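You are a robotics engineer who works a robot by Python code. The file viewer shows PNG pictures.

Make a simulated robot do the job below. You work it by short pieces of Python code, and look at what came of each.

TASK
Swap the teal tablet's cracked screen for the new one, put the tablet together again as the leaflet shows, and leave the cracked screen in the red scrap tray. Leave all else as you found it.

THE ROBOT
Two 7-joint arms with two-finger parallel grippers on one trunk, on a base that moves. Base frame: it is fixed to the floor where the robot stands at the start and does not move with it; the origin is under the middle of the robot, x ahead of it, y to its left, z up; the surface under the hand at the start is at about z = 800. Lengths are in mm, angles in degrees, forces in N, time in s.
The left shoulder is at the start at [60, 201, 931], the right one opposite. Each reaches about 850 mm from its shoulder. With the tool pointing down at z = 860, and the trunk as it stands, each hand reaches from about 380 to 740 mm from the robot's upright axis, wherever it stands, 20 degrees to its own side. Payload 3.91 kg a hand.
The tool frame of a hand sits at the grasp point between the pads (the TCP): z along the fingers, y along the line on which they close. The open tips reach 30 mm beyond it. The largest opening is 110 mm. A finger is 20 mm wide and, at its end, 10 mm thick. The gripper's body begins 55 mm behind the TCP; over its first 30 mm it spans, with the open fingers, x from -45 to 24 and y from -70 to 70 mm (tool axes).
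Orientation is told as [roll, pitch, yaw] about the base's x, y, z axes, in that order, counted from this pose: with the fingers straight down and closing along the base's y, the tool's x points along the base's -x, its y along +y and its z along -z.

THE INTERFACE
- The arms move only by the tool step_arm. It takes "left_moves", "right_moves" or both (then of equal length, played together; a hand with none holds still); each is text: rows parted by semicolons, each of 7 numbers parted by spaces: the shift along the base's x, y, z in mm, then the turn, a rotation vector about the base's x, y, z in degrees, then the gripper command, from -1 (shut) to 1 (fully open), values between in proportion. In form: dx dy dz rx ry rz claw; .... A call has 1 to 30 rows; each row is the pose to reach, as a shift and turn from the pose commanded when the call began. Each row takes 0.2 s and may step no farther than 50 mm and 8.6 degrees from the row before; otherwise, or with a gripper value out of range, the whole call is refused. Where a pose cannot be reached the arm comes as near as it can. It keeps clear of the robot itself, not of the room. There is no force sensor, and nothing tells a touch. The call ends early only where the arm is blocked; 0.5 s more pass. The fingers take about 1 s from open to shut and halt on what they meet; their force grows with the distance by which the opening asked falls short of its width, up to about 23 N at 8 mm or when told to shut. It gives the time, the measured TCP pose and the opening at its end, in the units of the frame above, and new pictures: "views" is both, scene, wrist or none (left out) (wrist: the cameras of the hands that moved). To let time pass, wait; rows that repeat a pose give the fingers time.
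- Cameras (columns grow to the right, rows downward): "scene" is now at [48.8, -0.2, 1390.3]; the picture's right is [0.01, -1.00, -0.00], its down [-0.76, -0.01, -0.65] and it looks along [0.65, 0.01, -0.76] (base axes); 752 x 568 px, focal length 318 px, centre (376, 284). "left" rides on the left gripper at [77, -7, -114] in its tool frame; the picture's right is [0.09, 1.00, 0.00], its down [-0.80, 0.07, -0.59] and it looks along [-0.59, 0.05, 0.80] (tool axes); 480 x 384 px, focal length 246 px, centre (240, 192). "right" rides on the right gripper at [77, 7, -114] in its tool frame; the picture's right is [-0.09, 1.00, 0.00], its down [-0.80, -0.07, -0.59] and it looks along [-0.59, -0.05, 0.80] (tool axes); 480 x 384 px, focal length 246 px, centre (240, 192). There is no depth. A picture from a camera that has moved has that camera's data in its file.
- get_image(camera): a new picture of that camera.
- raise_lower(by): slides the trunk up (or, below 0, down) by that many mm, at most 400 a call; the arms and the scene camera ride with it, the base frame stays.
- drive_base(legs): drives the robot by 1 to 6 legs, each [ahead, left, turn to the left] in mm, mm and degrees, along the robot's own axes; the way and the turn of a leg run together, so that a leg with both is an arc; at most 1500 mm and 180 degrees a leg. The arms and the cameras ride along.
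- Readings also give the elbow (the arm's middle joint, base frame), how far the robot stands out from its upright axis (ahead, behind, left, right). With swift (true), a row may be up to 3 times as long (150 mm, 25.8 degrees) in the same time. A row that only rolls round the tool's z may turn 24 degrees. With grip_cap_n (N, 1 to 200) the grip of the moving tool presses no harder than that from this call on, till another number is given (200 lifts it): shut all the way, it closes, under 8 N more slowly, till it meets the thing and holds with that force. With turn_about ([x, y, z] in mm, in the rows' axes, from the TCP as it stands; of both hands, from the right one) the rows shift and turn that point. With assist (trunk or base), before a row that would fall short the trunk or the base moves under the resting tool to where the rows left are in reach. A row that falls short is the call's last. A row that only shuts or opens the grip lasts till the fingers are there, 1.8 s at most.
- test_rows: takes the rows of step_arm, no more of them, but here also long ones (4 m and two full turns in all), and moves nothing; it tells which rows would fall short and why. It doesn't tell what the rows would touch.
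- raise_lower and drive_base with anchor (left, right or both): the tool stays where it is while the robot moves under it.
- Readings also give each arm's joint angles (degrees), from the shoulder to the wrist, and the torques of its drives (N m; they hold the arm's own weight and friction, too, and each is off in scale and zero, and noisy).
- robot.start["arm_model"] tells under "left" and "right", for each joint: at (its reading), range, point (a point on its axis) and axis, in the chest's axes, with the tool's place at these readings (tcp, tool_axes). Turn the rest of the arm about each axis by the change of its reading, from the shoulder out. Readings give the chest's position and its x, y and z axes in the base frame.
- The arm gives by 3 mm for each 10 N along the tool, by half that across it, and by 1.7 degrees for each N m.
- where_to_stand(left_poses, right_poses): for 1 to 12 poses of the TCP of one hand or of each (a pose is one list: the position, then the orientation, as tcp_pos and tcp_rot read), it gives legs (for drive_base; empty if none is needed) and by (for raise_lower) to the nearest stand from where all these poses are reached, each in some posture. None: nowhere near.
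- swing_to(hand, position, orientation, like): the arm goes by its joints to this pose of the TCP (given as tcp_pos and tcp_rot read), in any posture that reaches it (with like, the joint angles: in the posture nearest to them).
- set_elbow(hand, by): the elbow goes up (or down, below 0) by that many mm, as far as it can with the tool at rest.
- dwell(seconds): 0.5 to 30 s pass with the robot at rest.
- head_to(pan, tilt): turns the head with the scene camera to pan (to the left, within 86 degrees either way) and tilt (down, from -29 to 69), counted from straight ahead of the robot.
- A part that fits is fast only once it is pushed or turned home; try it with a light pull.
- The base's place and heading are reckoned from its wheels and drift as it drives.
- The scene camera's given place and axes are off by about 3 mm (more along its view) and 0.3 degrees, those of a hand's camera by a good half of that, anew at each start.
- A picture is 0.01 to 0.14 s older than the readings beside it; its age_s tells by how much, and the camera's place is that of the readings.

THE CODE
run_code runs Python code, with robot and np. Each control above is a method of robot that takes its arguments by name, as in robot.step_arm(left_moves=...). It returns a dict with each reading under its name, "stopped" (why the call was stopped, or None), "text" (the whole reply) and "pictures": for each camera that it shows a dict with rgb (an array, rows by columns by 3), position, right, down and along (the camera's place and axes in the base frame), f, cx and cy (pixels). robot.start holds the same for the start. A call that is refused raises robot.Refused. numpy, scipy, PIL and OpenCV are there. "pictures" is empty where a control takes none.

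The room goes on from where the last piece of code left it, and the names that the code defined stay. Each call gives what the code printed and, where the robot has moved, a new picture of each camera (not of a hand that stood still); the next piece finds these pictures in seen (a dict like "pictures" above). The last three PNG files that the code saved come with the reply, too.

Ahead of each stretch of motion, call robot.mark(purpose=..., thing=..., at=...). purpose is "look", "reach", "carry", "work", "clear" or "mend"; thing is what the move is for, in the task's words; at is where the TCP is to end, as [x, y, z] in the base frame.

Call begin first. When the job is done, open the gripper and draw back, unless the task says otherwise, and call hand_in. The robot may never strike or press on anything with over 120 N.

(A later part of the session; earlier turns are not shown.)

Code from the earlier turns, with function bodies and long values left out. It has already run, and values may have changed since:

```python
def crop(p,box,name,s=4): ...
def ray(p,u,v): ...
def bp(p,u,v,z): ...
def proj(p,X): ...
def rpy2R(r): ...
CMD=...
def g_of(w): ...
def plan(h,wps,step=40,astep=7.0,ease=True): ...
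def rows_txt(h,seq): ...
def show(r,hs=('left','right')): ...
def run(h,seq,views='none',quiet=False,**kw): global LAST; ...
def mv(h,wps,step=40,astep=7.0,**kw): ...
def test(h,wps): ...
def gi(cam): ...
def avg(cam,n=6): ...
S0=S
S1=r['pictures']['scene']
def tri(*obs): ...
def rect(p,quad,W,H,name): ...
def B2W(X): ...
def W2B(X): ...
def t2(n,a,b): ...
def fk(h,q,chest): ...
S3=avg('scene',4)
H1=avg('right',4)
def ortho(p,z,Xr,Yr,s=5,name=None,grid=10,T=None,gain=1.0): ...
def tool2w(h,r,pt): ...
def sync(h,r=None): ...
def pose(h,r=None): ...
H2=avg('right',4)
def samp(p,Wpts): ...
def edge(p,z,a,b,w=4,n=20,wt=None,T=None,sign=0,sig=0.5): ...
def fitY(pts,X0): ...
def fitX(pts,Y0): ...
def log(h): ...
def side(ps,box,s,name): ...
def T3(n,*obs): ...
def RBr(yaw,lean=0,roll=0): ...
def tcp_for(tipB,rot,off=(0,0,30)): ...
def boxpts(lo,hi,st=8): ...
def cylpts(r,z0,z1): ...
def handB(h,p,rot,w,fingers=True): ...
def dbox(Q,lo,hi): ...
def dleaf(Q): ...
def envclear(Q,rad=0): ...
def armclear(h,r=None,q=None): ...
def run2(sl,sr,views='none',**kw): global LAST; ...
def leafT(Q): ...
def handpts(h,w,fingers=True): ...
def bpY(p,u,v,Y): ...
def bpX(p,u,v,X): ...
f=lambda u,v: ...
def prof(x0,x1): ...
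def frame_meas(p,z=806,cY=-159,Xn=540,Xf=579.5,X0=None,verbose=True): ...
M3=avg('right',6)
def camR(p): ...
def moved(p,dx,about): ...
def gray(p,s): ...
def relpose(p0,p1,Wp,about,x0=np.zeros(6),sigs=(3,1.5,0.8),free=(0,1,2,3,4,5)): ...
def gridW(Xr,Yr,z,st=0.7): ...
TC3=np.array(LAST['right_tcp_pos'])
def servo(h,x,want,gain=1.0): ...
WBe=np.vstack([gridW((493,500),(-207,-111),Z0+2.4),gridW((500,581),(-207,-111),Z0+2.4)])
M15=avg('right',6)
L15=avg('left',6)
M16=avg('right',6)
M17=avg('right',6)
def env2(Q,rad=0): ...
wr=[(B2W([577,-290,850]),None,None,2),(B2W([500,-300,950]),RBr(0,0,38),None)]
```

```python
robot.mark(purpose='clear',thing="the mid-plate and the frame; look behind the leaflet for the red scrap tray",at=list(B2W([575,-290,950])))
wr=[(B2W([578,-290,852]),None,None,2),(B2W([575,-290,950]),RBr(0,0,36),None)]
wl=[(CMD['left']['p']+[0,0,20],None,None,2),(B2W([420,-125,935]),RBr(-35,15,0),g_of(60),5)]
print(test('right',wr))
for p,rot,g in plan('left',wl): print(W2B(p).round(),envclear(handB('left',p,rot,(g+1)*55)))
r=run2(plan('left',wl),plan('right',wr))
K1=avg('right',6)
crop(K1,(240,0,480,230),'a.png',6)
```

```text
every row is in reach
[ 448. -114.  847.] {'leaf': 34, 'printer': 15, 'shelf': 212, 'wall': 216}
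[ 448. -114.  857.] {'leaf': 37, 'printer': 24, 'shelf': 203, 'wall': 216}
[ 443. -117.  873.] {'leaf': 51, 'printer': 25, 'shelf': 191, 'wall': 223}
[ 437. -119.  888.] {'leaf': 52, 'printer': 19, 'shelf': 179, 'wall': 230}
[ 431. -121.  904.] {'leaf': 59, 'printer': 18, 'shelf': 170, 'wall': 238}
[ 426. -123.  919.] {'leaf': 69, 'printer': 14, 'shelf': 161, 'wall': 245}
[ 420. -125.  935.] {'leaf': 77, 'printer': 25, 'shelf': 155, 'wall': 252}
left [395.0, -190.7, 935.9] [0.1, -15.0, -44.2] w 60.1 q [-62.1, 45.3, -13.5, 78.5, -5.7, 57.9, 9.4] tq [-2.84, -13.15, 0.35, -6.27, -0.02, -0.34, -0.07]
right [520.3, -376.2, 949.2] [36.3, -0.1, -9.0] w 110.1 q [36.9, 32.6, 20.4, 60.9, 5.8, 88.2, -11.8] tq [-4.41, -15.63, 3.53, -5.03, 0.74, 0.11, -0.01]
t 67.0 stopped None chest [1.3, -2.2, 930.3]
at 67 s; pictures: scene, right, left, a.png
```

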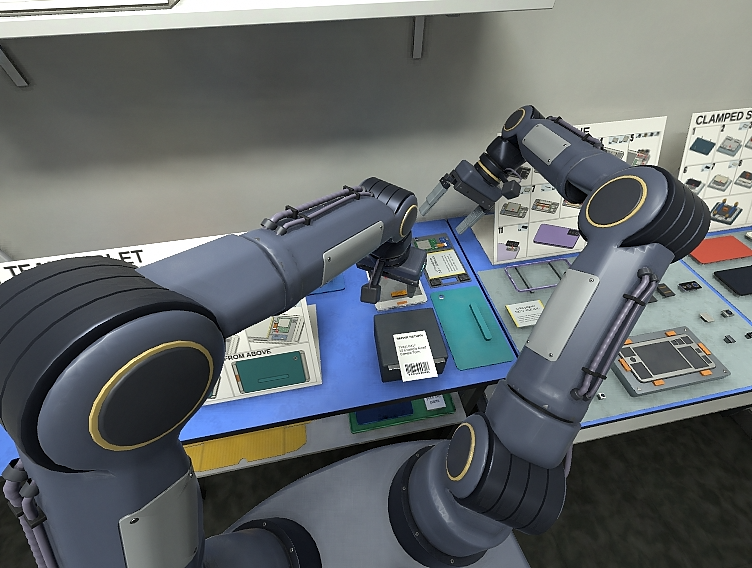

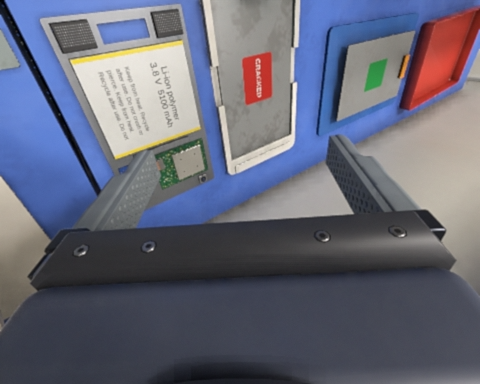

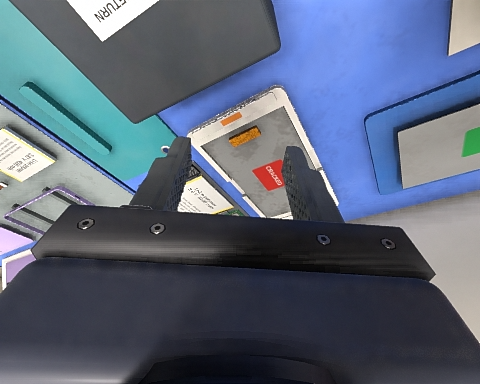

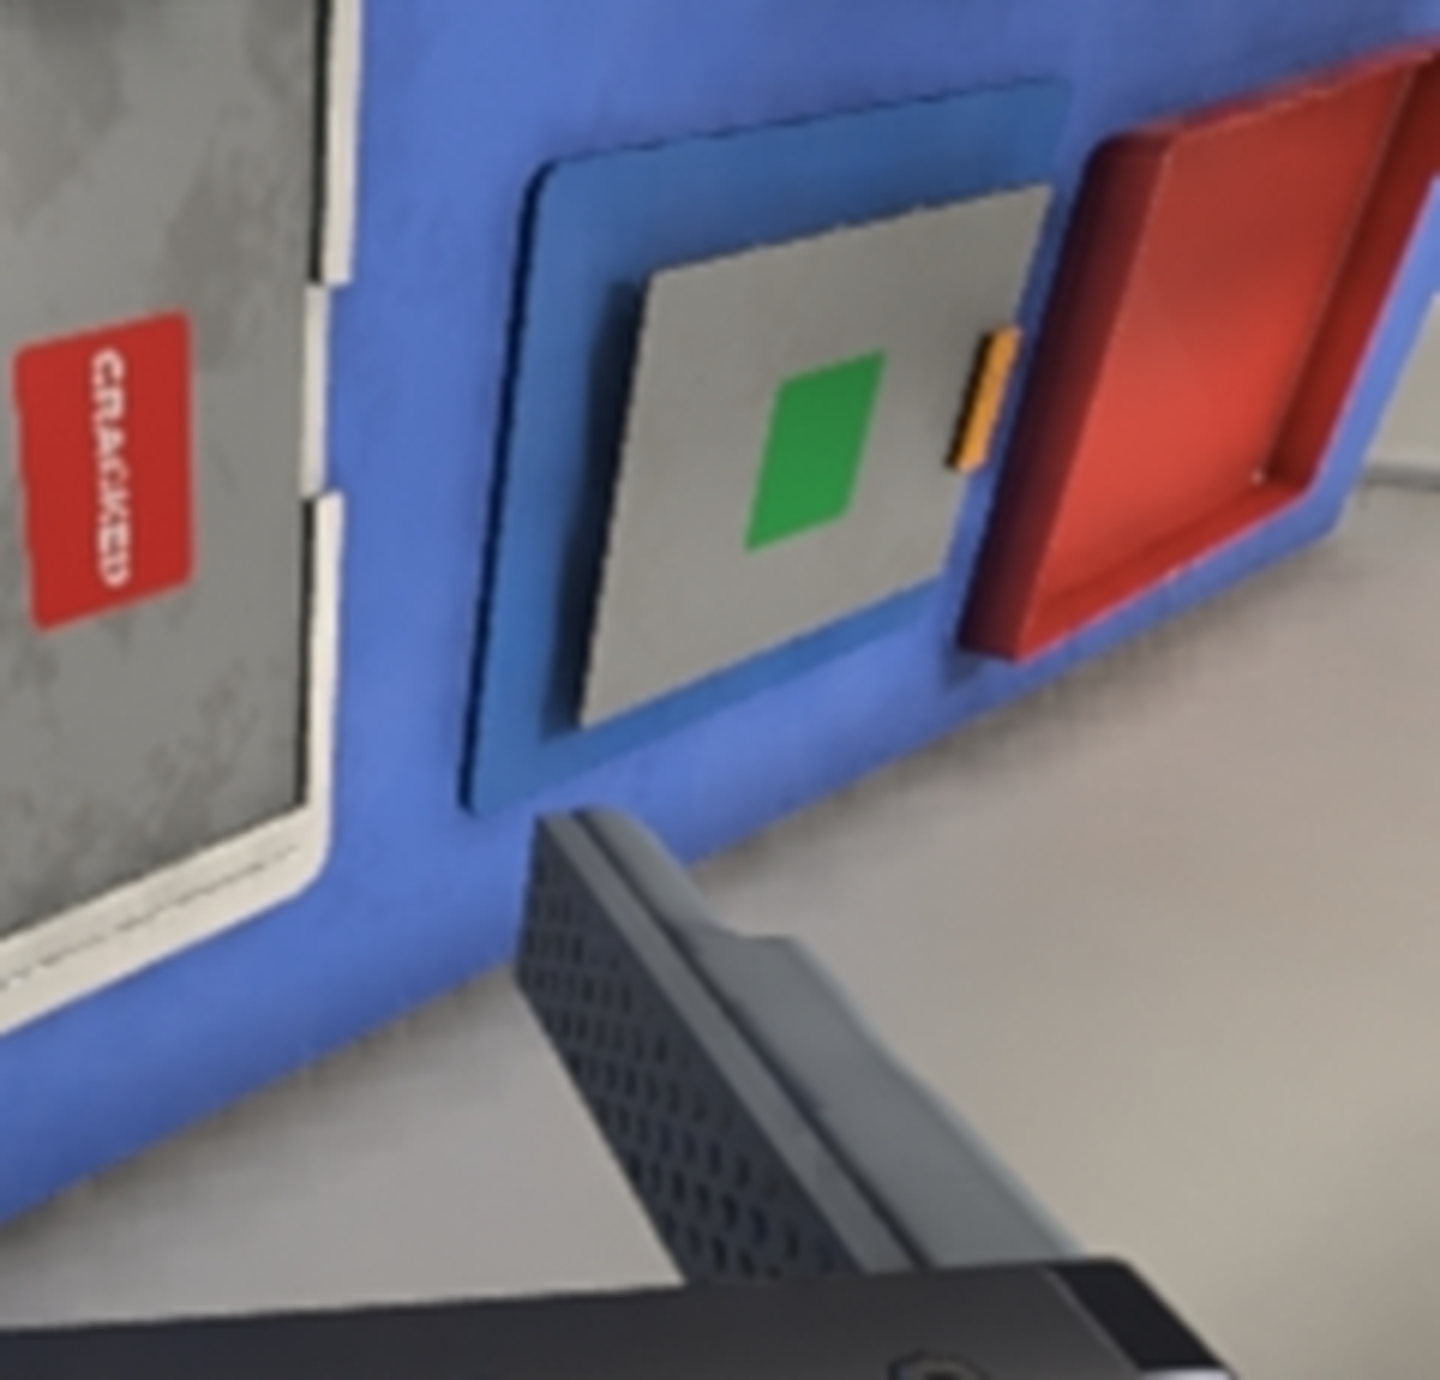

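```python
K2=avg('left',6)
g=lambda u,v:(240+u/6,v/6)
print('tray foot near-right',W2B(bp(K1,*g(1093,155),799)),'far-right',W2B(bp(K1,*g(961,648),799)))
Yt=W2B(bp(K1,*g(961,648),799))[1]
print('rim far-right',bpY(K1,*g(1018,659),Yt))
for z in (818,822):
    print(z,'rim NR',W2B(bp(K1,*g(1170,135),z)),'FR',W2B(bp(K1,*g(1018,659),z)),'FL',W2B(bp(K1,*g(1312,490),z)))
T3('scr near right',(K1,*g(651,274)),(H1,1343/3.3,344/3.3),(K2,398.5,133))
T3('scr far right',(K1,*g(582,729)),(H2,1422/3.3,728/3.3),(K2,402,189))
for z in (812,815):
    print(z,[W2B(bp(K1,*g(*uv),z)).round(1) for uv in ((651,274),(582,729),(1052,184),(940,574))])
ortho(K1,812,(490,740),(-60,560),2.6,'a.png',grid=20)
```

```text
tray foot near-right [548.03 245.99 799.  ] far-right [703.17 257.21 799.  ]
rim far-right [703.04 257.21 819.2 ]
818 rim NR [543.5  247.56 818.  ] FR [704.13 260.44 818.  ] FL [695.01 511.99 818.  ]
822 rim NR [542.7 237.  822. ] FR [700.5  249.65 822.  ] FL [691.54 496.76 822.  ]
scr near right [545.39 -16.24 822.1 ] [[-1.4, -0.9], [0.6, -0.2], [1.3, 1.6]]
scr far right [646.84 -17.58 822.62] [[-1.4, -1.7], [-1.3, 1.0], [2.1, 1.6]]
812 [array([549.1,   2.7, 812. ]), array([658.1,   3.1, 812. ]), array([550.4, 193.4, 812. ]), array([659.5, 192.4, 812. ])]
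815 [array([548.5,  -1.9, 815. ]), array([656.1,  -1.5, 815. ]), array([549.8, 186.4, 815. ]), array([657.4, 185.4, 815. ])]
at 67 s; pictures: a.png
```

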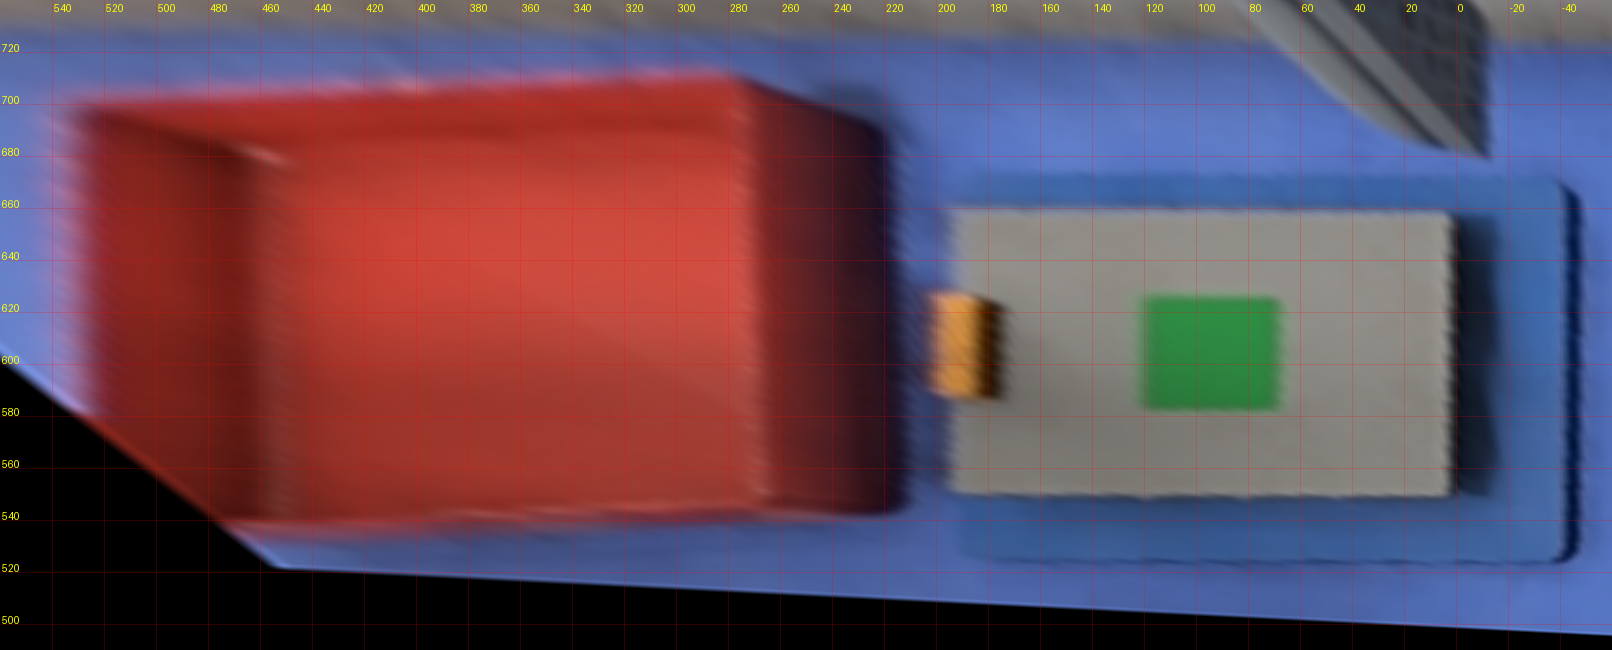

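```python
def elbow_on_circle(S_,W_,sw):
    L1,L2=338.,312.; d=W_-S_; D=np.linalg.norm(d)
    if D>L1+L2: return None
    u=d/D; a=(L1**2-L2**2+D*D)/(2*D); h=np.sqrt(L1**2-a*a)
    up=np.array([0,0,1.])-u*u[2]; up/=np.linalg.norm(up); lf=np.cross(up,u)
    return S_+a*u+h*(np.cos(np.radians(sw))*up+np.sin(np.radians(sw))*lf)
for th in (-10,-15,-20,-25):
  for dz in (120,170,215):
    ang=np.radians(th+9.2); S_=np.array([60*np.cos(ang)-201*np.sin(ang),60*np.sin(ang)+201*np.cos(ang),931+dz])
    out=[]
    for W_ in ([559,-159,1036],[598,-40,1080],[598,76,1050],[617,355,1038]):
        W_=np.array(W_,float); c=[]
        for sw in (0,25,45):
            E=elbow_on_circle(S_,W_,sw)
            c.append(None if E is None else envclear(np.linspace(E,W_,40),50)['leaf'])
        out.append((round(np.linalg.norm(W_-S_)),c))
    print(th,dz,out)
```

```text
-10 120 [(613, [63, 36, 11]), (587, [31, 26, 17]), (549, [17, 16, 6]), (576, [10, 1, -14])]
-10 170 [(616, [69, 44, 21]), (587, [42, 37, 29]), (552, [26, 25, 16]), (579, [20, 11, -4])]
-10 215 [(622, [72, 50, 30]), (590, [49, 44, 37]), (558, [32, 31, 24]), (585, [27, 18, 4])]
-15 120 [(595, [69, 38, 9]), (569, [39, 34, 26]), (531, [23, 22, 12]), (561, [17, 7, -9])]
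-15 170 [(599, [76, 47, 21]), (569, [50, 44, 37]), (534, [32, 31, 22]), (564, [27, 17, 1])]
-15 215 [(605, [81, 56, 31]), (572, [57, 52, 45]), (540, [38, 37, 30]), (571, [34, 24, 10])]
-20 120 [(577, [75, 42, 11]), (551, [46, 41, 33]), (513, [28, 27, 17]), (547, [23, 12, -5])]
-20 170 [(581, [83, 53, 24]), (550, [56, 51, 44]), (516, [37, 36, 28]), (551, [34, 22, 5])]
-20 215 [(587, [89, 62, 35]), (554, [63, 58, 51]), (522, [43, 42, 35]), (558, [40, 30, 14])]
-25 120 [(559, [81, 47, 16]), (533, [52, 47, 40]), (496, [32, 32, 22]), (535, [28, 16, -2])]
-25 170 [(563, [90, 60, 30]), (532, [62, 56, 50]), (499, [41, 41, 33]), (539, [39, 26, 9])]
-25 215 [(570, [96, 69, 41]), (536, [69, 64, 57]), (505, [47, 47, 40]), (546, [45, 34, 17])]
at 67 s; pictures: none, as the robot has not moved
```

```python
robot.mark(purpose='reach',thing="the cracked screen",at=list(B2W([559,-158,870])))
r=robot.raise_lower(by=195,anchor='both'); LAST=r; show(r); print(armclear('left'),armclear('right'))
```

```text
left [393.4, -191.3, 935.3] [0.1, -15.0, -44.3] w 60.1 q [-57.8, 62.5, -13.0, 89.9, -5.9, 28.9, 10.7] tq [-3.58, -15.71, -0.16, -4.75, -0.04, -0.21, -0.05]
right [520.9, -375.5, 948.8] [36.2, 0.0, -9.0] w 110.1 q [42.9, 47.4, 18.9, 71.3, 2.8, 65.9, -22.8] tq [-4.71, -17.52, 3.24, -3.92, 0.56, 0.36, 0.01]
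t 70.5 stopped None chest [2.9, -3.6, 1125.9]
('elbow', array([ 217.,   49., 1360.]), 'wrist', array([ 377.,  -96., 1135.]), {'leaf': 124, 'printer': 204, 'shelf': 167, 'wall': 307}) ('elbow', array([ 312., -397., 1284.]), 'wrist', array([ 575., -410., 1117.]), {'leaf': 367, 'printer': 249, 'shelf': 73, 'wall': 109})
at 70 s; pictures: scene
```

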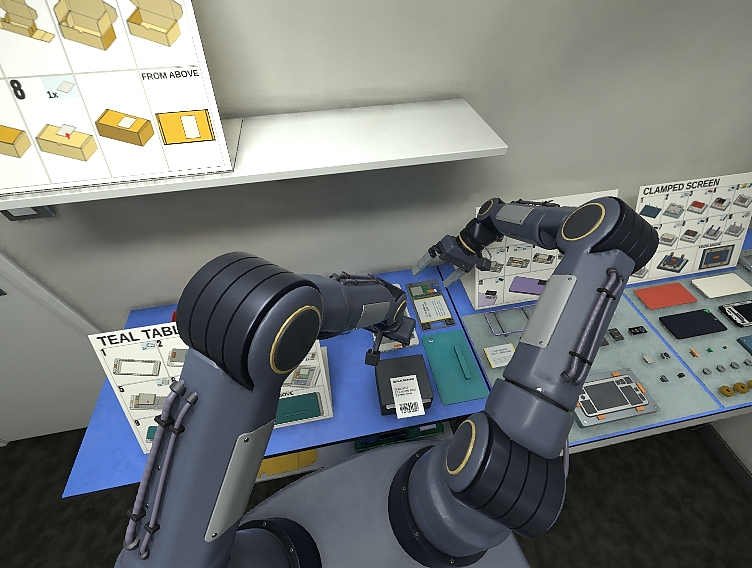

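```python
r=robot.drive_base(legs=[[0,0,-20]],anchor='left'); LAST=r; show(r); print(r['robot x, y, heading'],r['head pan, tilt']); print(armclear('left'),armclear('right'))
print(pose('left'),pose('right'))
K3=avg('left',6)
```

```text
left [392.2, -193.6, 936.1] [-0.1, -15.1, -44.8] w 60.1 q [-50.1, 52.8, -22.0, 105.5, -4.7, 20.6, 14.4] tq [-3.65, -12.38, -0.37, -4.0, -0.07, -0.37, -0.06]
right [357.1, -535.0, 948.3] [36.2, 0.1, -29.4] w 110.1 q [42.9, 47.3, 18.9, 71.2, 2.8, 66.1, -22.8] tq [-4.83, -16.9, 3.47, -3.96, 0.55, 0.22, 0.0]
t 73.8 stopped None chest [1.1, -2.3, 1125.2]
[0.4, 0.6, -20.3] [-20.1, 50.0]
('elbow', array([ 218.,  112., 1388.]), 'wrist', array([ 384.,   39., 1135.]), {'leaf': 60, 'printer': 229, 'shelf': 160, 'wall': 300}) ('elbow', array([ 309., -396., 1283.]), 'wrist', array([ 573., -410., 1117.]), {'leaf': 367, 'printer': 249, 'shelf': 74, 'wall': 111})
(array([ 418.11, -128.4 ,  936.1 ]), array([ -0.1, -15.1, -35.6]), 60.1) (array([ 438.04, -471.02,  948.3 ]), array([ 36.2,   0.1, -20.2]), 110.1)
at 74 s; pictures: scene, right
```

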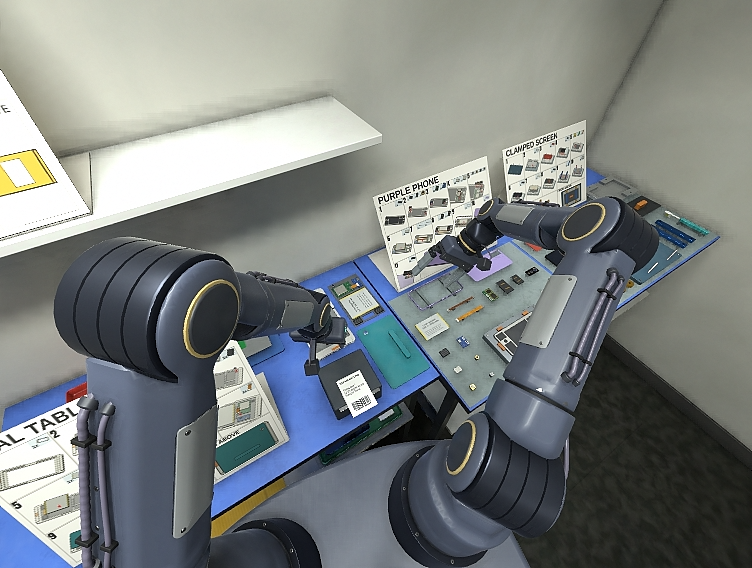

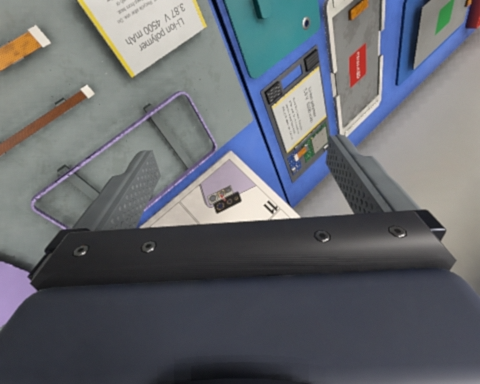

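```python
def armclear(h,r=None,q=None):
    r=r or LAST
    pts=fk(h,q if q is not None else r[h+'_joint angles'],[0,0,0])[0]
    pts=W2B(pts@np.array(r['chest axes'])+r['chest position'])
    Q=np.vstack([np.linspace(pts[3],pts[5],30),np.linspace(pts[1],pts[3],30)])
    return 'elbow',pts[3].round(),'wrist',pts[5].round(),envclear(Q,52)
print(armclear('left'),W2B(LAST['left_elbow']))
sync('left'); sync('right')
WT=gridW((450,640),(-222,-96),805,1.5)
x,e=relpose(K2,K3,WT[(proj(K2,WT)[:,1]<195)&(proj(K2,WT)[:,0]>200)&(proj(K2,WT)[:,0]<278)],np.array(K2['position']),free=(0,1,2,5)); print('true',x,e,'read',W2B(np.array(K3['position'])-K2['position']))
ortho(K3,806,(440,680),(-240,-80),4,'a.png')
hovL=B2W([559,-158,868])
print(test('left',[(hovL,RBr(1.3,0),1),(B2W([559,-158,831]),None,None),(B2W([575,-158,880]),None,None),(B2W([600,-60,885]),RBr(-45,0),None),(B2W([610,80,885]),RBr(-88,0),None),(B2W([617,355,885]),None,None),(B2W([617,355,833]),None,None)]))
```

```text
('elbow', array([ 244.,   29., 1388.]), 'wrist', array([ 374.,  -97., 1134.]), {'leaf': 125, 'printer': 203, 'shelf': 162, 'wall': 310}) [ 240.9    32.53 1385.8 ]
true [-0.8  -2.17  0.45  0.    0.   -0.32] 0.13592672233195122 read [ 1.45 -0.17 -1.  ]
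every row is in reach
at 74 s; pictures: scene, a.png
```

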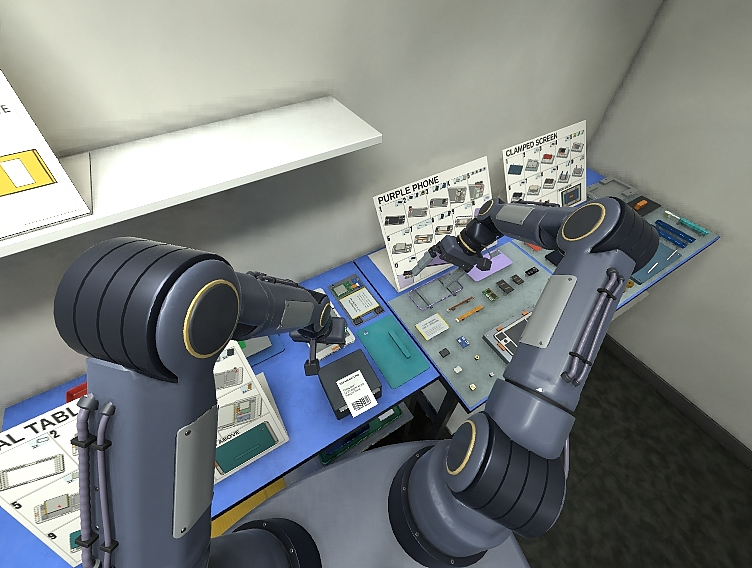

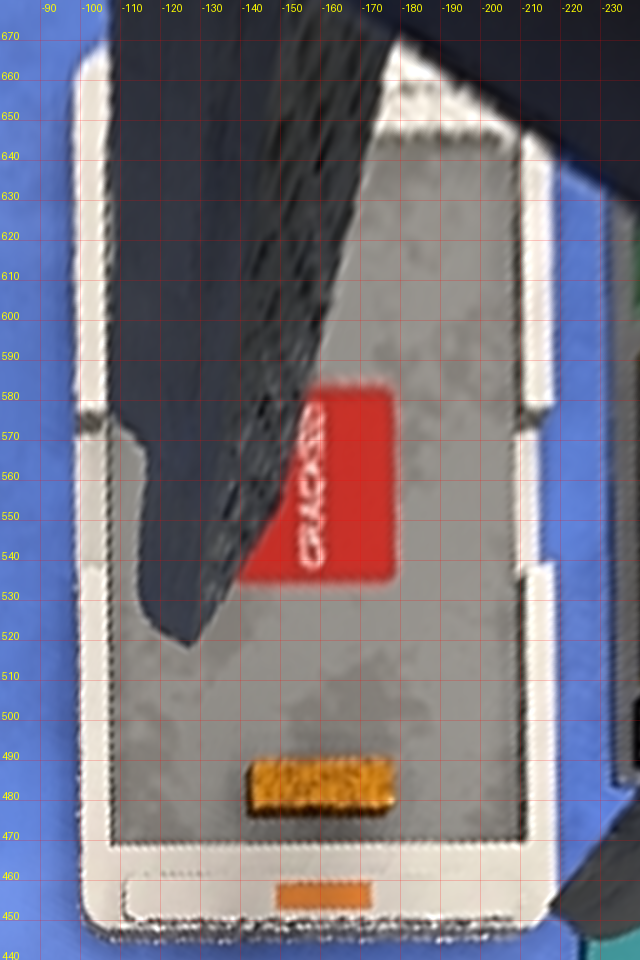

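```python
robot.mark(purpose='reach',thing="the cracked screen, by the two notches",at=list(B2W([558,-158,831])))
r=mv('left',[(B2W([535,-155,895]),RBr(-3,2),1),(B2W([558,-158,852]),RBr(0.9,0),1,3)],step=35)
log('left'); print(armclear('left'))
N1=avg('left',6)
frame_meas(N1,cY=-158.5,Xn=538,Xf=579); print(pose('left'))
ortho(N1,806,(465,630),(-235,-80),8,'a.png')
```

```text
left [528.8, -244.1, 851.7] [0.2, 0.0, -8.3] w 110.1 q [-32.7, 80.8, -24.7, 54.8, 7.8, 55.1, 33.6] tq [-6.78, -19.09, -0.85, -5.16, 0.0, -0.05, -0.01]
t 75.9 stopped None chest [2.9, -2.2, 1125.5]
left cmd [ 558. -158.  852.] meas-cmd [ 3.02  1.59 -0.3 ] rot [ 0.2  0.  -0. ]
('elbow', array([ 347.,  -18., 1238.]), 'wrist', array([ 562., -155., 1058.]), {'leaf': 98, 'printer': 194, 'shelf': 109, 'wall': 122})
L (np.float64(-99.93), np.float64(-0.78), np.float64(0.29)) R (np.float64(-219.82), np.float64(0.63), np.float64(0.04)) W 119.89 top z 804.12 centre Y -159.81 yaw -0.08
(array([ 561.02, -156.41,  851.7 ]), array([0.2, 0. , 0.9]), 110.1)
at 76 s; pictures: scene, left, a.png
```

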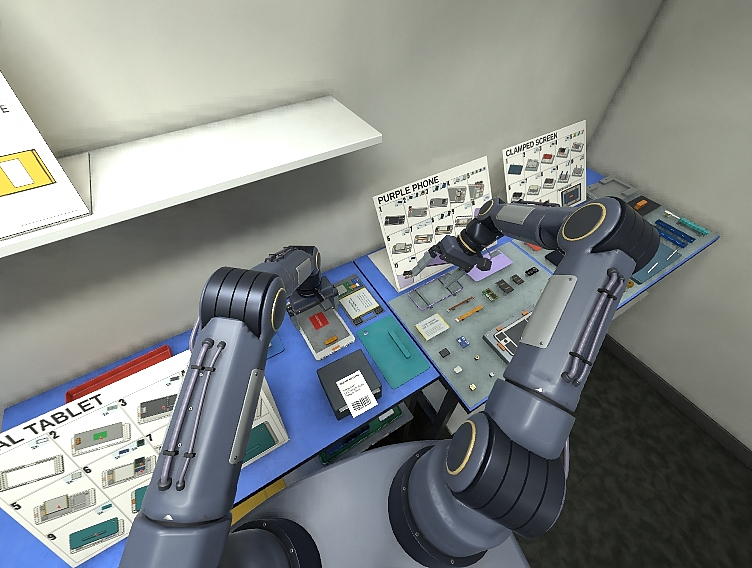

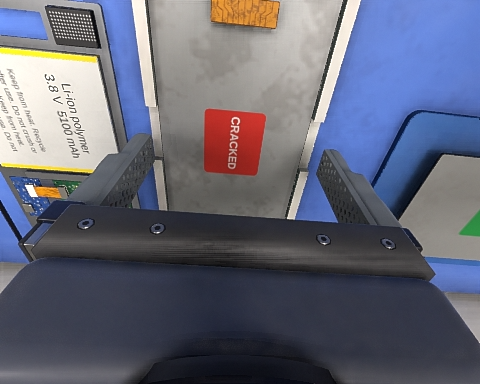

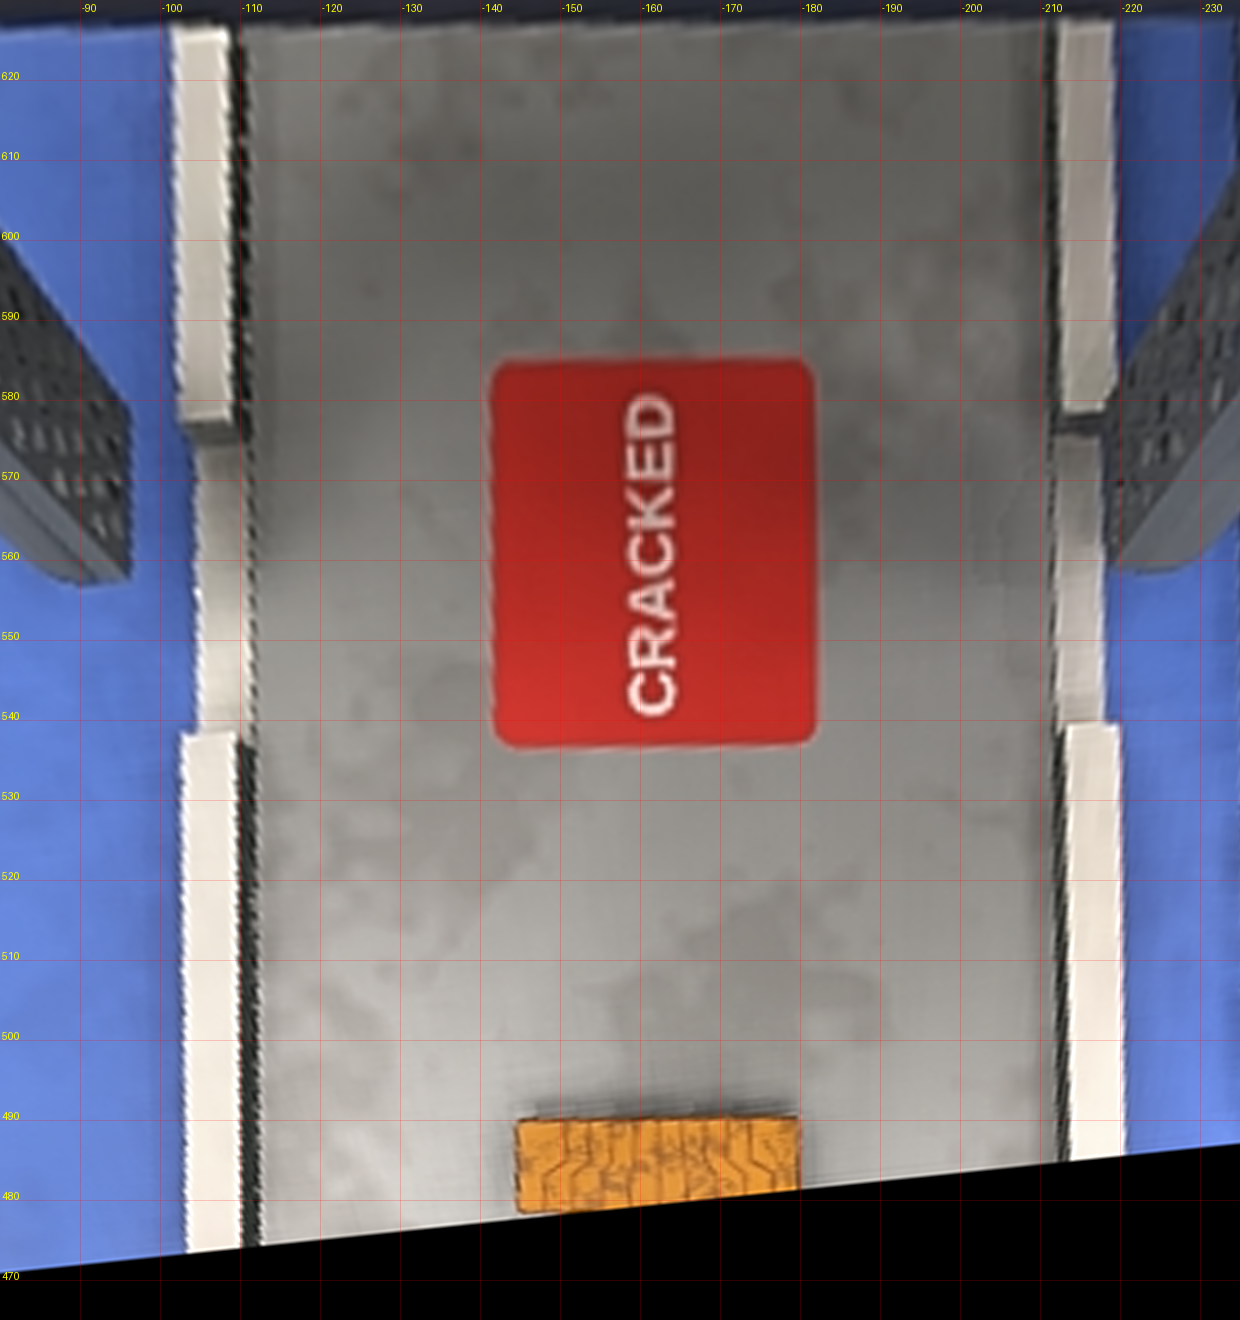

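```python
r=mv('left',[(B2W([558,-161,843]),RBr(0.75,0),None,1),(B2W([558,-161.1,836]),None,None,2)])
log('left')
N2=avg('left',6)
frame_meas(N2,z=803,cY=-160.5,Xn=538,Xf=579); print(pose('left'),W2B(N2['position']))
ortho(N2,803,(465,630),(-235,-80),8,'a.png')
```

```text
left [526.4, -248.1, 834.5] [0.1, -0.1, -8.3] w 110.1 q [-32.3, 83.2, -24.4, 53.4, 7.9, 53.9, 34.0] tq [-6.22, -18.77, -0.7, -5.51, -0.02, 0.06, 0.02]
t 76.9 stopped None chest [2.8, -2.2, 1125.5]
left cmd [ 558.  -161.1  836. ] meas-cmd [ 1.3   0.35 -1.5 ] rot [ 0.1  -0.1   0.15]
L (np.float64(-99.58), np.float64(0.79), np.float64(0.1)) R (np.float64(-220.19), np.float64(0.64), np.float64(0.05)) W 120.61 top z 802.17 centre Y -159.84 yaw 0.72
(array([ 559.3 , -160.75,  834.5 ]), array([ 0.1, -0.1,  0.9]), 110.1) [ 482.86 -168.57  948.3 ]
at 77 s; pictures: scene, left, a.png
```

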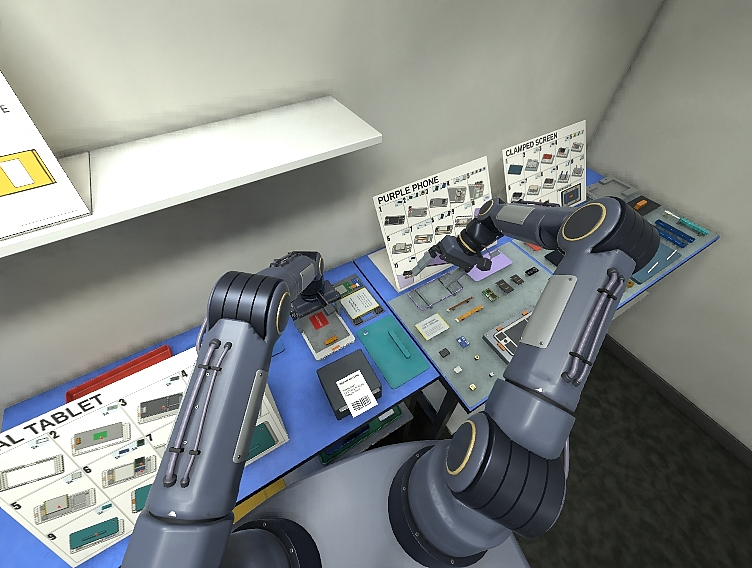

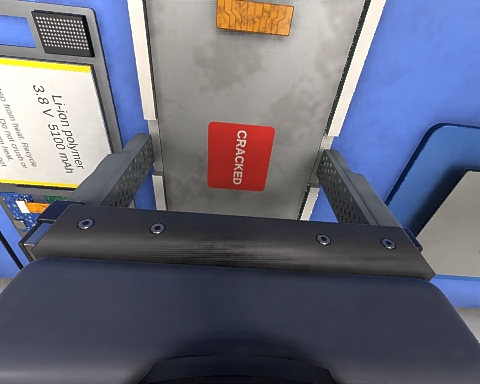

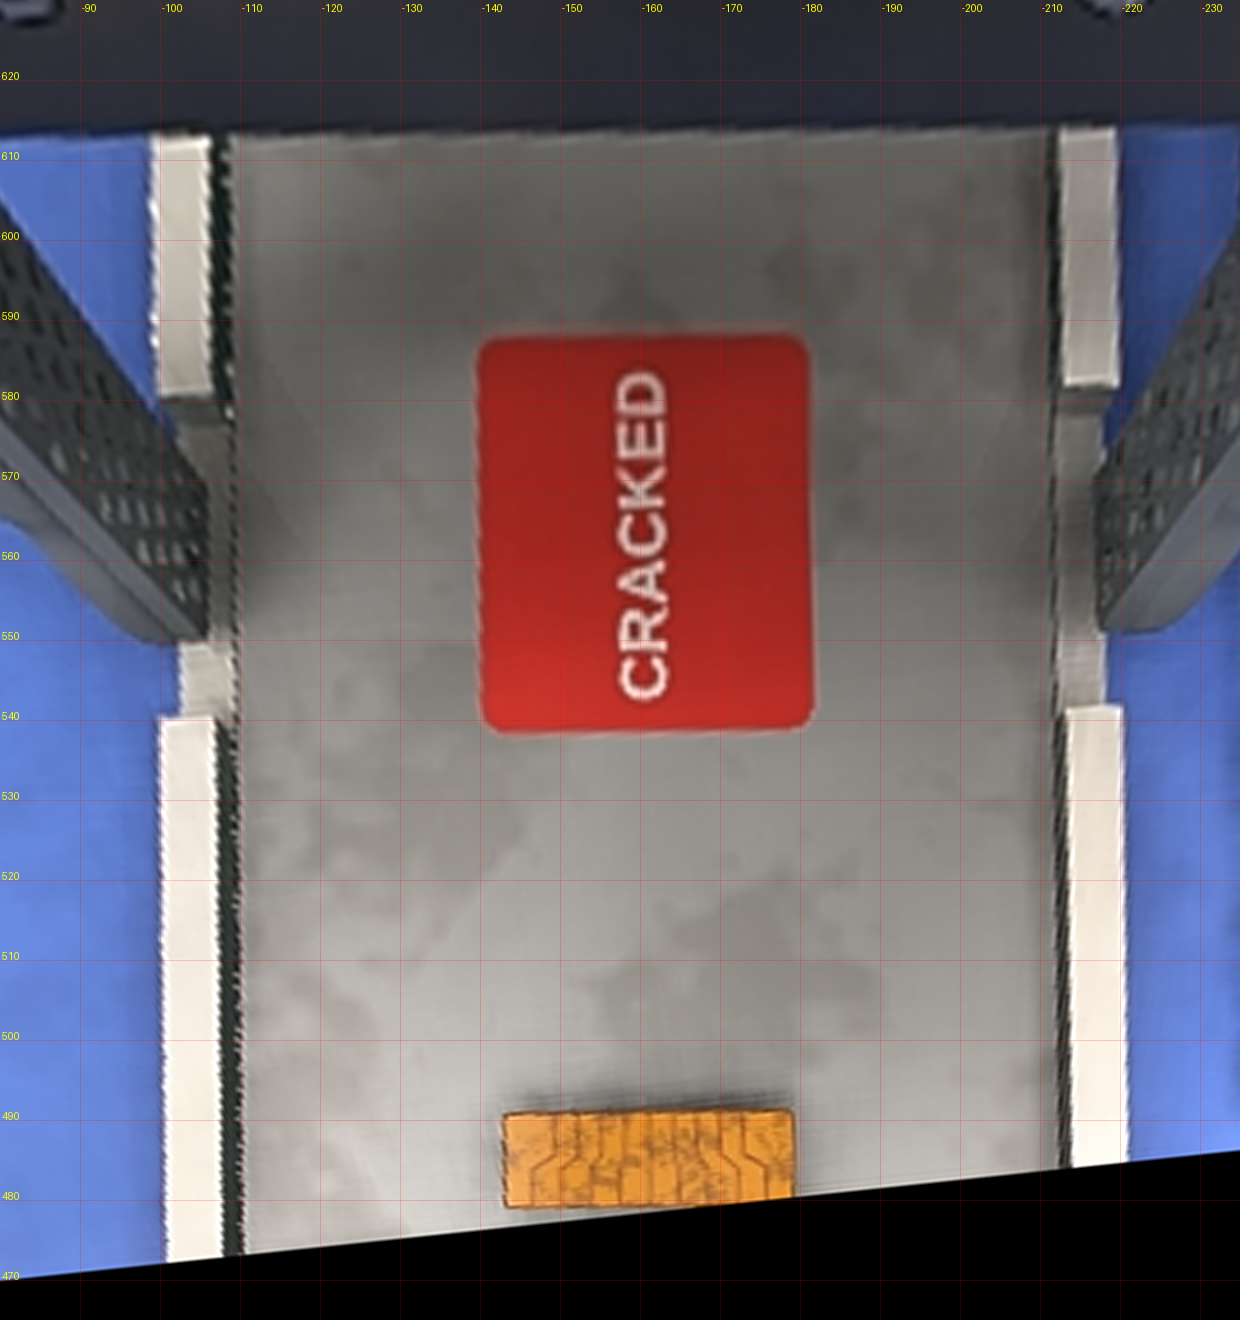

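```python
r=mv('left',[(B2W([559,-159.5,833]),None,None,1),(B2W([559,-159.5,827.5]),None,None,2)])
log('left'); N3=avg('left',6); frame_meas(N3,z=803,cY=-160,Xn=538,Xf=581); print(pose('left'),W2B(N3['position']))
r=mv('left',[(None,None,g_of(99))])
log('left'); N4=avg('left',8); frame_meas(N4,z=803,cY=-160,Xn=538,Xf=581); print(pose('left'),W2B(N4['position']))
TCN=np.array(LAST['left_tcp_pos']); SCR_PICK=dict(p=CMD['left']['p'].copy(),r=CMD['left']['r'],meas=pose('left'))
ortho(N4,803,(465,630),(-235,-80),8,'a.png')
```

```text
left [528.2, -248.9, 830.3] [0.0, 0.0, -8.4] w 109.7 q [-32.0, 83.7, -24.3, 53.0, 7.9, 53.7, 33.9] tq [-4.23, -13.99, -0.73, -4.18, -0.1, -0.73, -0.04]
t 77.7 stopped None chest [1.3, -1.7, 1124.9]
left cmd [ 559.  -159.5  827.5] meas-cmd [ 2.2  -1.75  2.8 ] rot [0.   0.   0.05]
L (np.float64(-99.26), np.float64(0.73), np.float64(0.06)) R (np.float64(-220.1), np.float64(0.66), np.float64(0.07)) W 120.84 top z 802.46 centre Y -159.65 yaw 0.70
(array([ 561.2 , -161.25,  830.3 ]), array([0. , 0. , 0.8]), 109.7) [ 484.13 -167.65  944.9 ]
left [527.7, -247.5, 830.5] [0.0, -0.2, -8.4] w 104.8 q [-32.0, 83.6, -24.3, 53.1, 7.9, 53.5, 33.9] tq [-4.44, -13.68, -0.5, -3.65, -0.02, -0.21, -0.07]
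t 78.3 stopped None chest [1.5, -1.9, 1124.6]
left cmd [ 559.  -159.5  827.5] meas-cmd [ 1.48 -0.45  3.  ] rot [ 0.   -0.2   0.05]
L (np.float64(-101.07), np.float64(0.51), np.float64(0.05)) R (np.float64(-221.26), np.float64(0.53), np.float64(0.06)) W 120.19 top z 801.69 centre Y -161.10 yaw 0.52
(array([ 560.48, -159.95,  830.5 ]), array([ 0. , -0.2,  0.8]), 104.8) [ 483.93 -168.29  944.5 ]
at 78 s; pictures: scene, left, a.png
```

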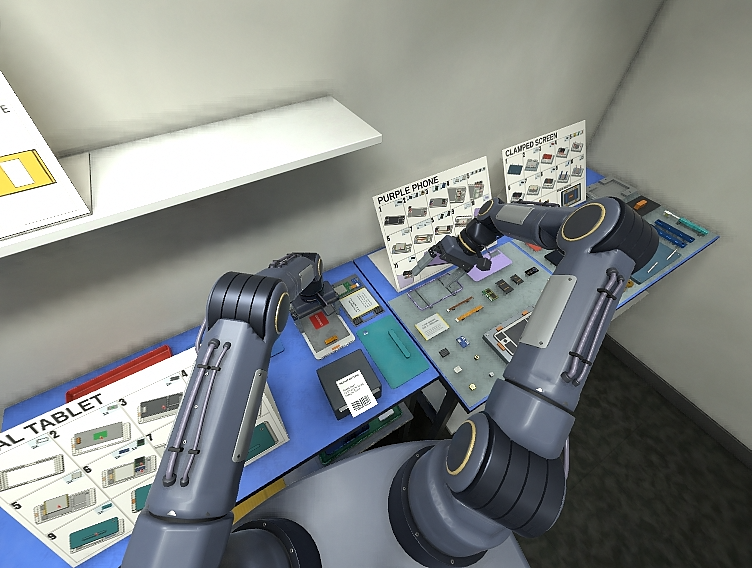

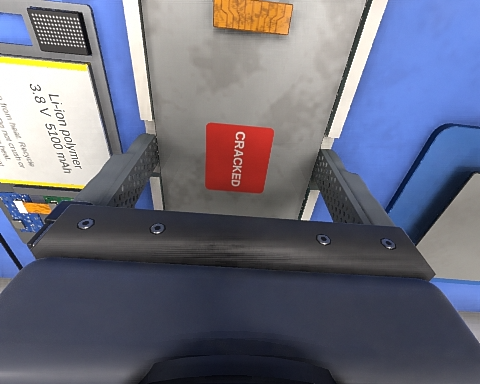

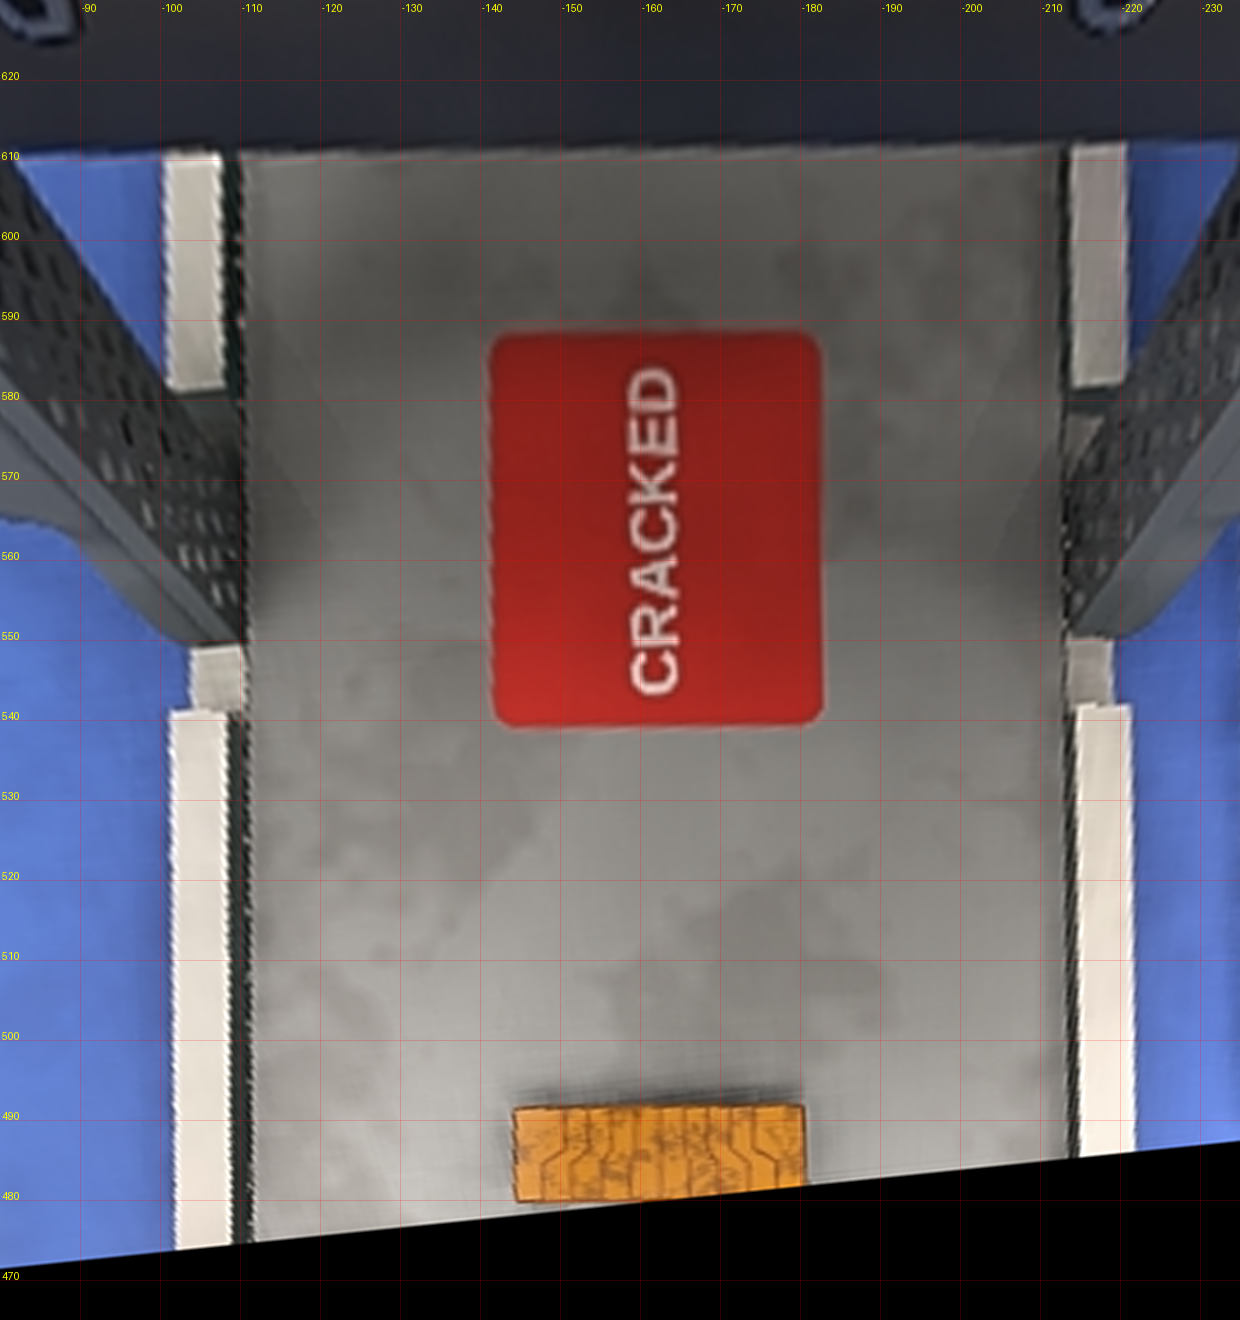

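```python
robot.mark(purpose='carry',thing="the cracked screen, to the red scrap tray",at=list(B2W([617,362,835])))
r=mv('left',[(B2W([559.3,-159.7,840]),None,None,5)])
log('left'); N5=avg('left',6)
ZN=802.2
WFn=np.vstack([gridW((492,545),(-226,-218),ZN,0.5),gridW((482,545),(-105,-97),ZN,0.5),gridW((584,600),(-224,-218),ZN,0.5),gridW((586,600),(-105,-99),ZN,0.5)])
WLab=gridW((530,598),(-192,-132),ZN-3.3,0.7)
print('frame',relpose(N4,N5,WFn,TCN,[0,0,9,0,0,0],sigs=(2,1.2,.8),free=(0,1,2,5)),'screen',relpose(N4,N5,WLab,TCN,[0,0,0,0,0,0],free=(0,1,2,4,5)))
side([N4,N5],(80,0,400,230),2.6,'a.png')
```

```text
left [527.8, -247.1, 837.7] [0.0, -0.1, -8.4] w 104.7 q [-32.4, 82.5, -24.4, 54.1, 7.8, 53.8, 33.9] tq [-6.41, -19.47, -0.97, -5.81, -0.03, 0.08, 0.01]
t 79.7 stopped None chest [2.4, -2.3, 1125.5]
left cmd [ 559.3 -159.7  840. ] meas-cmd [ 1.22  0.16 -2.3 ] rot [ 0.   -0.1   0.05]
frame (array([-0.48,  0.8 ,  6.53,  0.  ,  0.  , -0.08]), np.float64(0.13755736769050786)) screen (array([ 0.02,  0.03, -0.23,  0.  , -0.09, -0.02]), np.float64(0.06056596671153891))
at 80 s; pictures: scene, left, a.png
```

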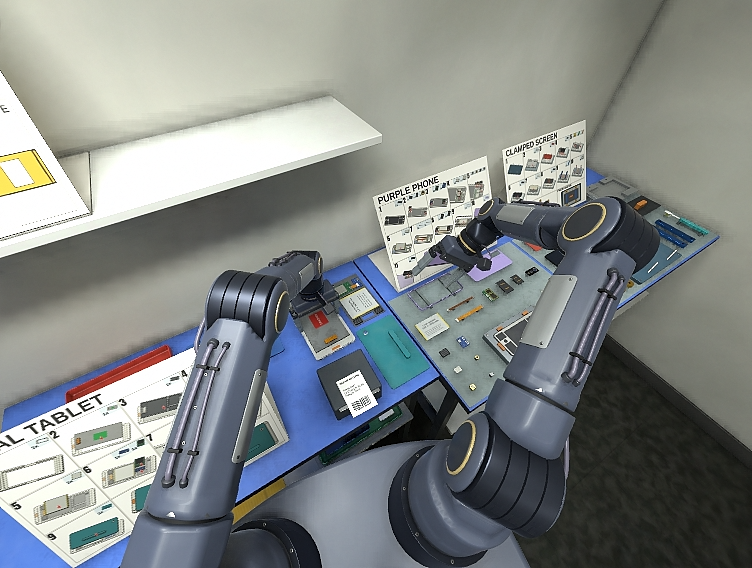

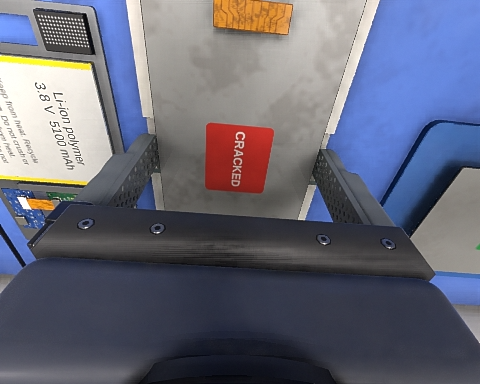

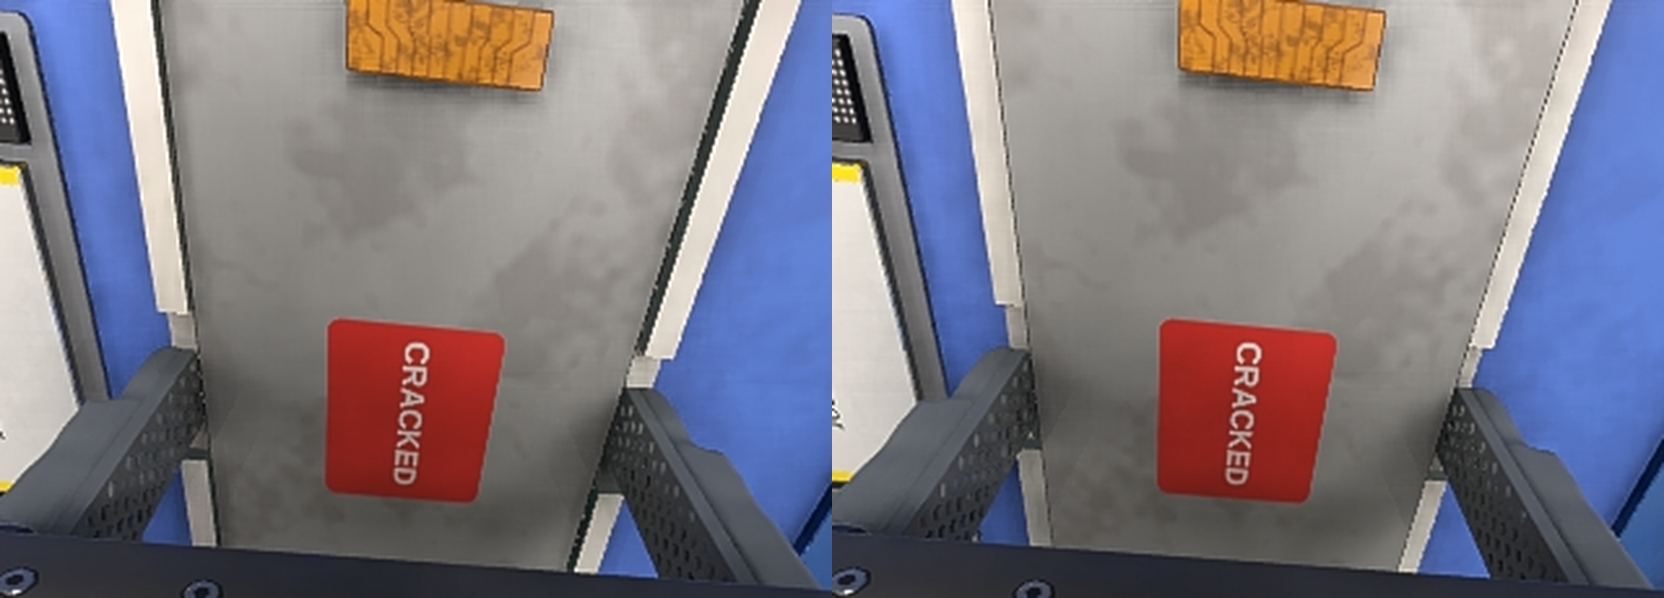

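```python
wl=[(B2W([562,-158,865]),None,None,2),(B2W([590,-90,892]),RBr(-28,0),None),(B2W([612,150,895]),RBr(-88,0),None)]
for p,rot,g in plan('left',wl,step=35)[::2]: print(W2B(p).round(),envclear(handB('left',p,rot,105)))
r=mv('left',wl,step=35); log('left'); print(armclear('left'))
N6=avg('left',4)
print(relpose(N4,N6,WLab,TCN,[0,0,0,0,0,0],free=(0,1,2,4,5)))
```

```text
[ 561. -159.  852.] {'leaf': 157, 'printer': 101, 'shelf': 183, 'wall': 125}
[ 568. -144.  870.] {'leaf': 145, 'printer': 118, 'shelf': 165, 'wall': 117}
[ 579. -117.  881.] {'leaf': 122, 'printer': 134, 'shelf': 154, 'wall': 94}
[590. -90. 892.] {'leaf': 84, 'printer': 152, 'shelf': 143, 'wall': 73}
[595. -37. 893.] {'leaf': 48, 'printer': 149, 'shelf': 142, 'wall': 61}
[600.  17. 893.] {'leaf': 59, 'printer': 157, 'shelf': 142, 'wall': 53}
[605.  70. 894.] {'leaf': 72, 'printer': 189, 'shelf': 141, 'wall': 50}
[610. 123. 895.] {'leaf': 78, 'printer': 224, 'shelf': 140, 'wall': 50}
left [625.9, 51.6, 893.0] [0.0, -0.1, -96.9] w 104.7 q [3.4, 54.0, -7.8, 76.4, -18.0, 48.4, -72.6] tq [-6.59, -16.17, 0.84, -4.86, 0.0, 0.01, 0.03]
t 83.5 stopped None chest [1.4, -2.2, 1124.9]
left cmd [612. 150. 895.] meas-cmd [-2.4   1.01 -2.  ] rot [-0.1 -0.   0.3]
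('elbow', array([ 383.,  214., 1306.]), 'wrist', array([ 608.,  152., 1098.]), {'leaf': 72, 'printer': 332, 'shelf': 39, 'wall': 76})
(array([-0.19,  0.08, -0.65,  0.  , -0.92, -0.07]), np.float64(0.4334479909587757))
at 84 s; pictures: scene, left
```

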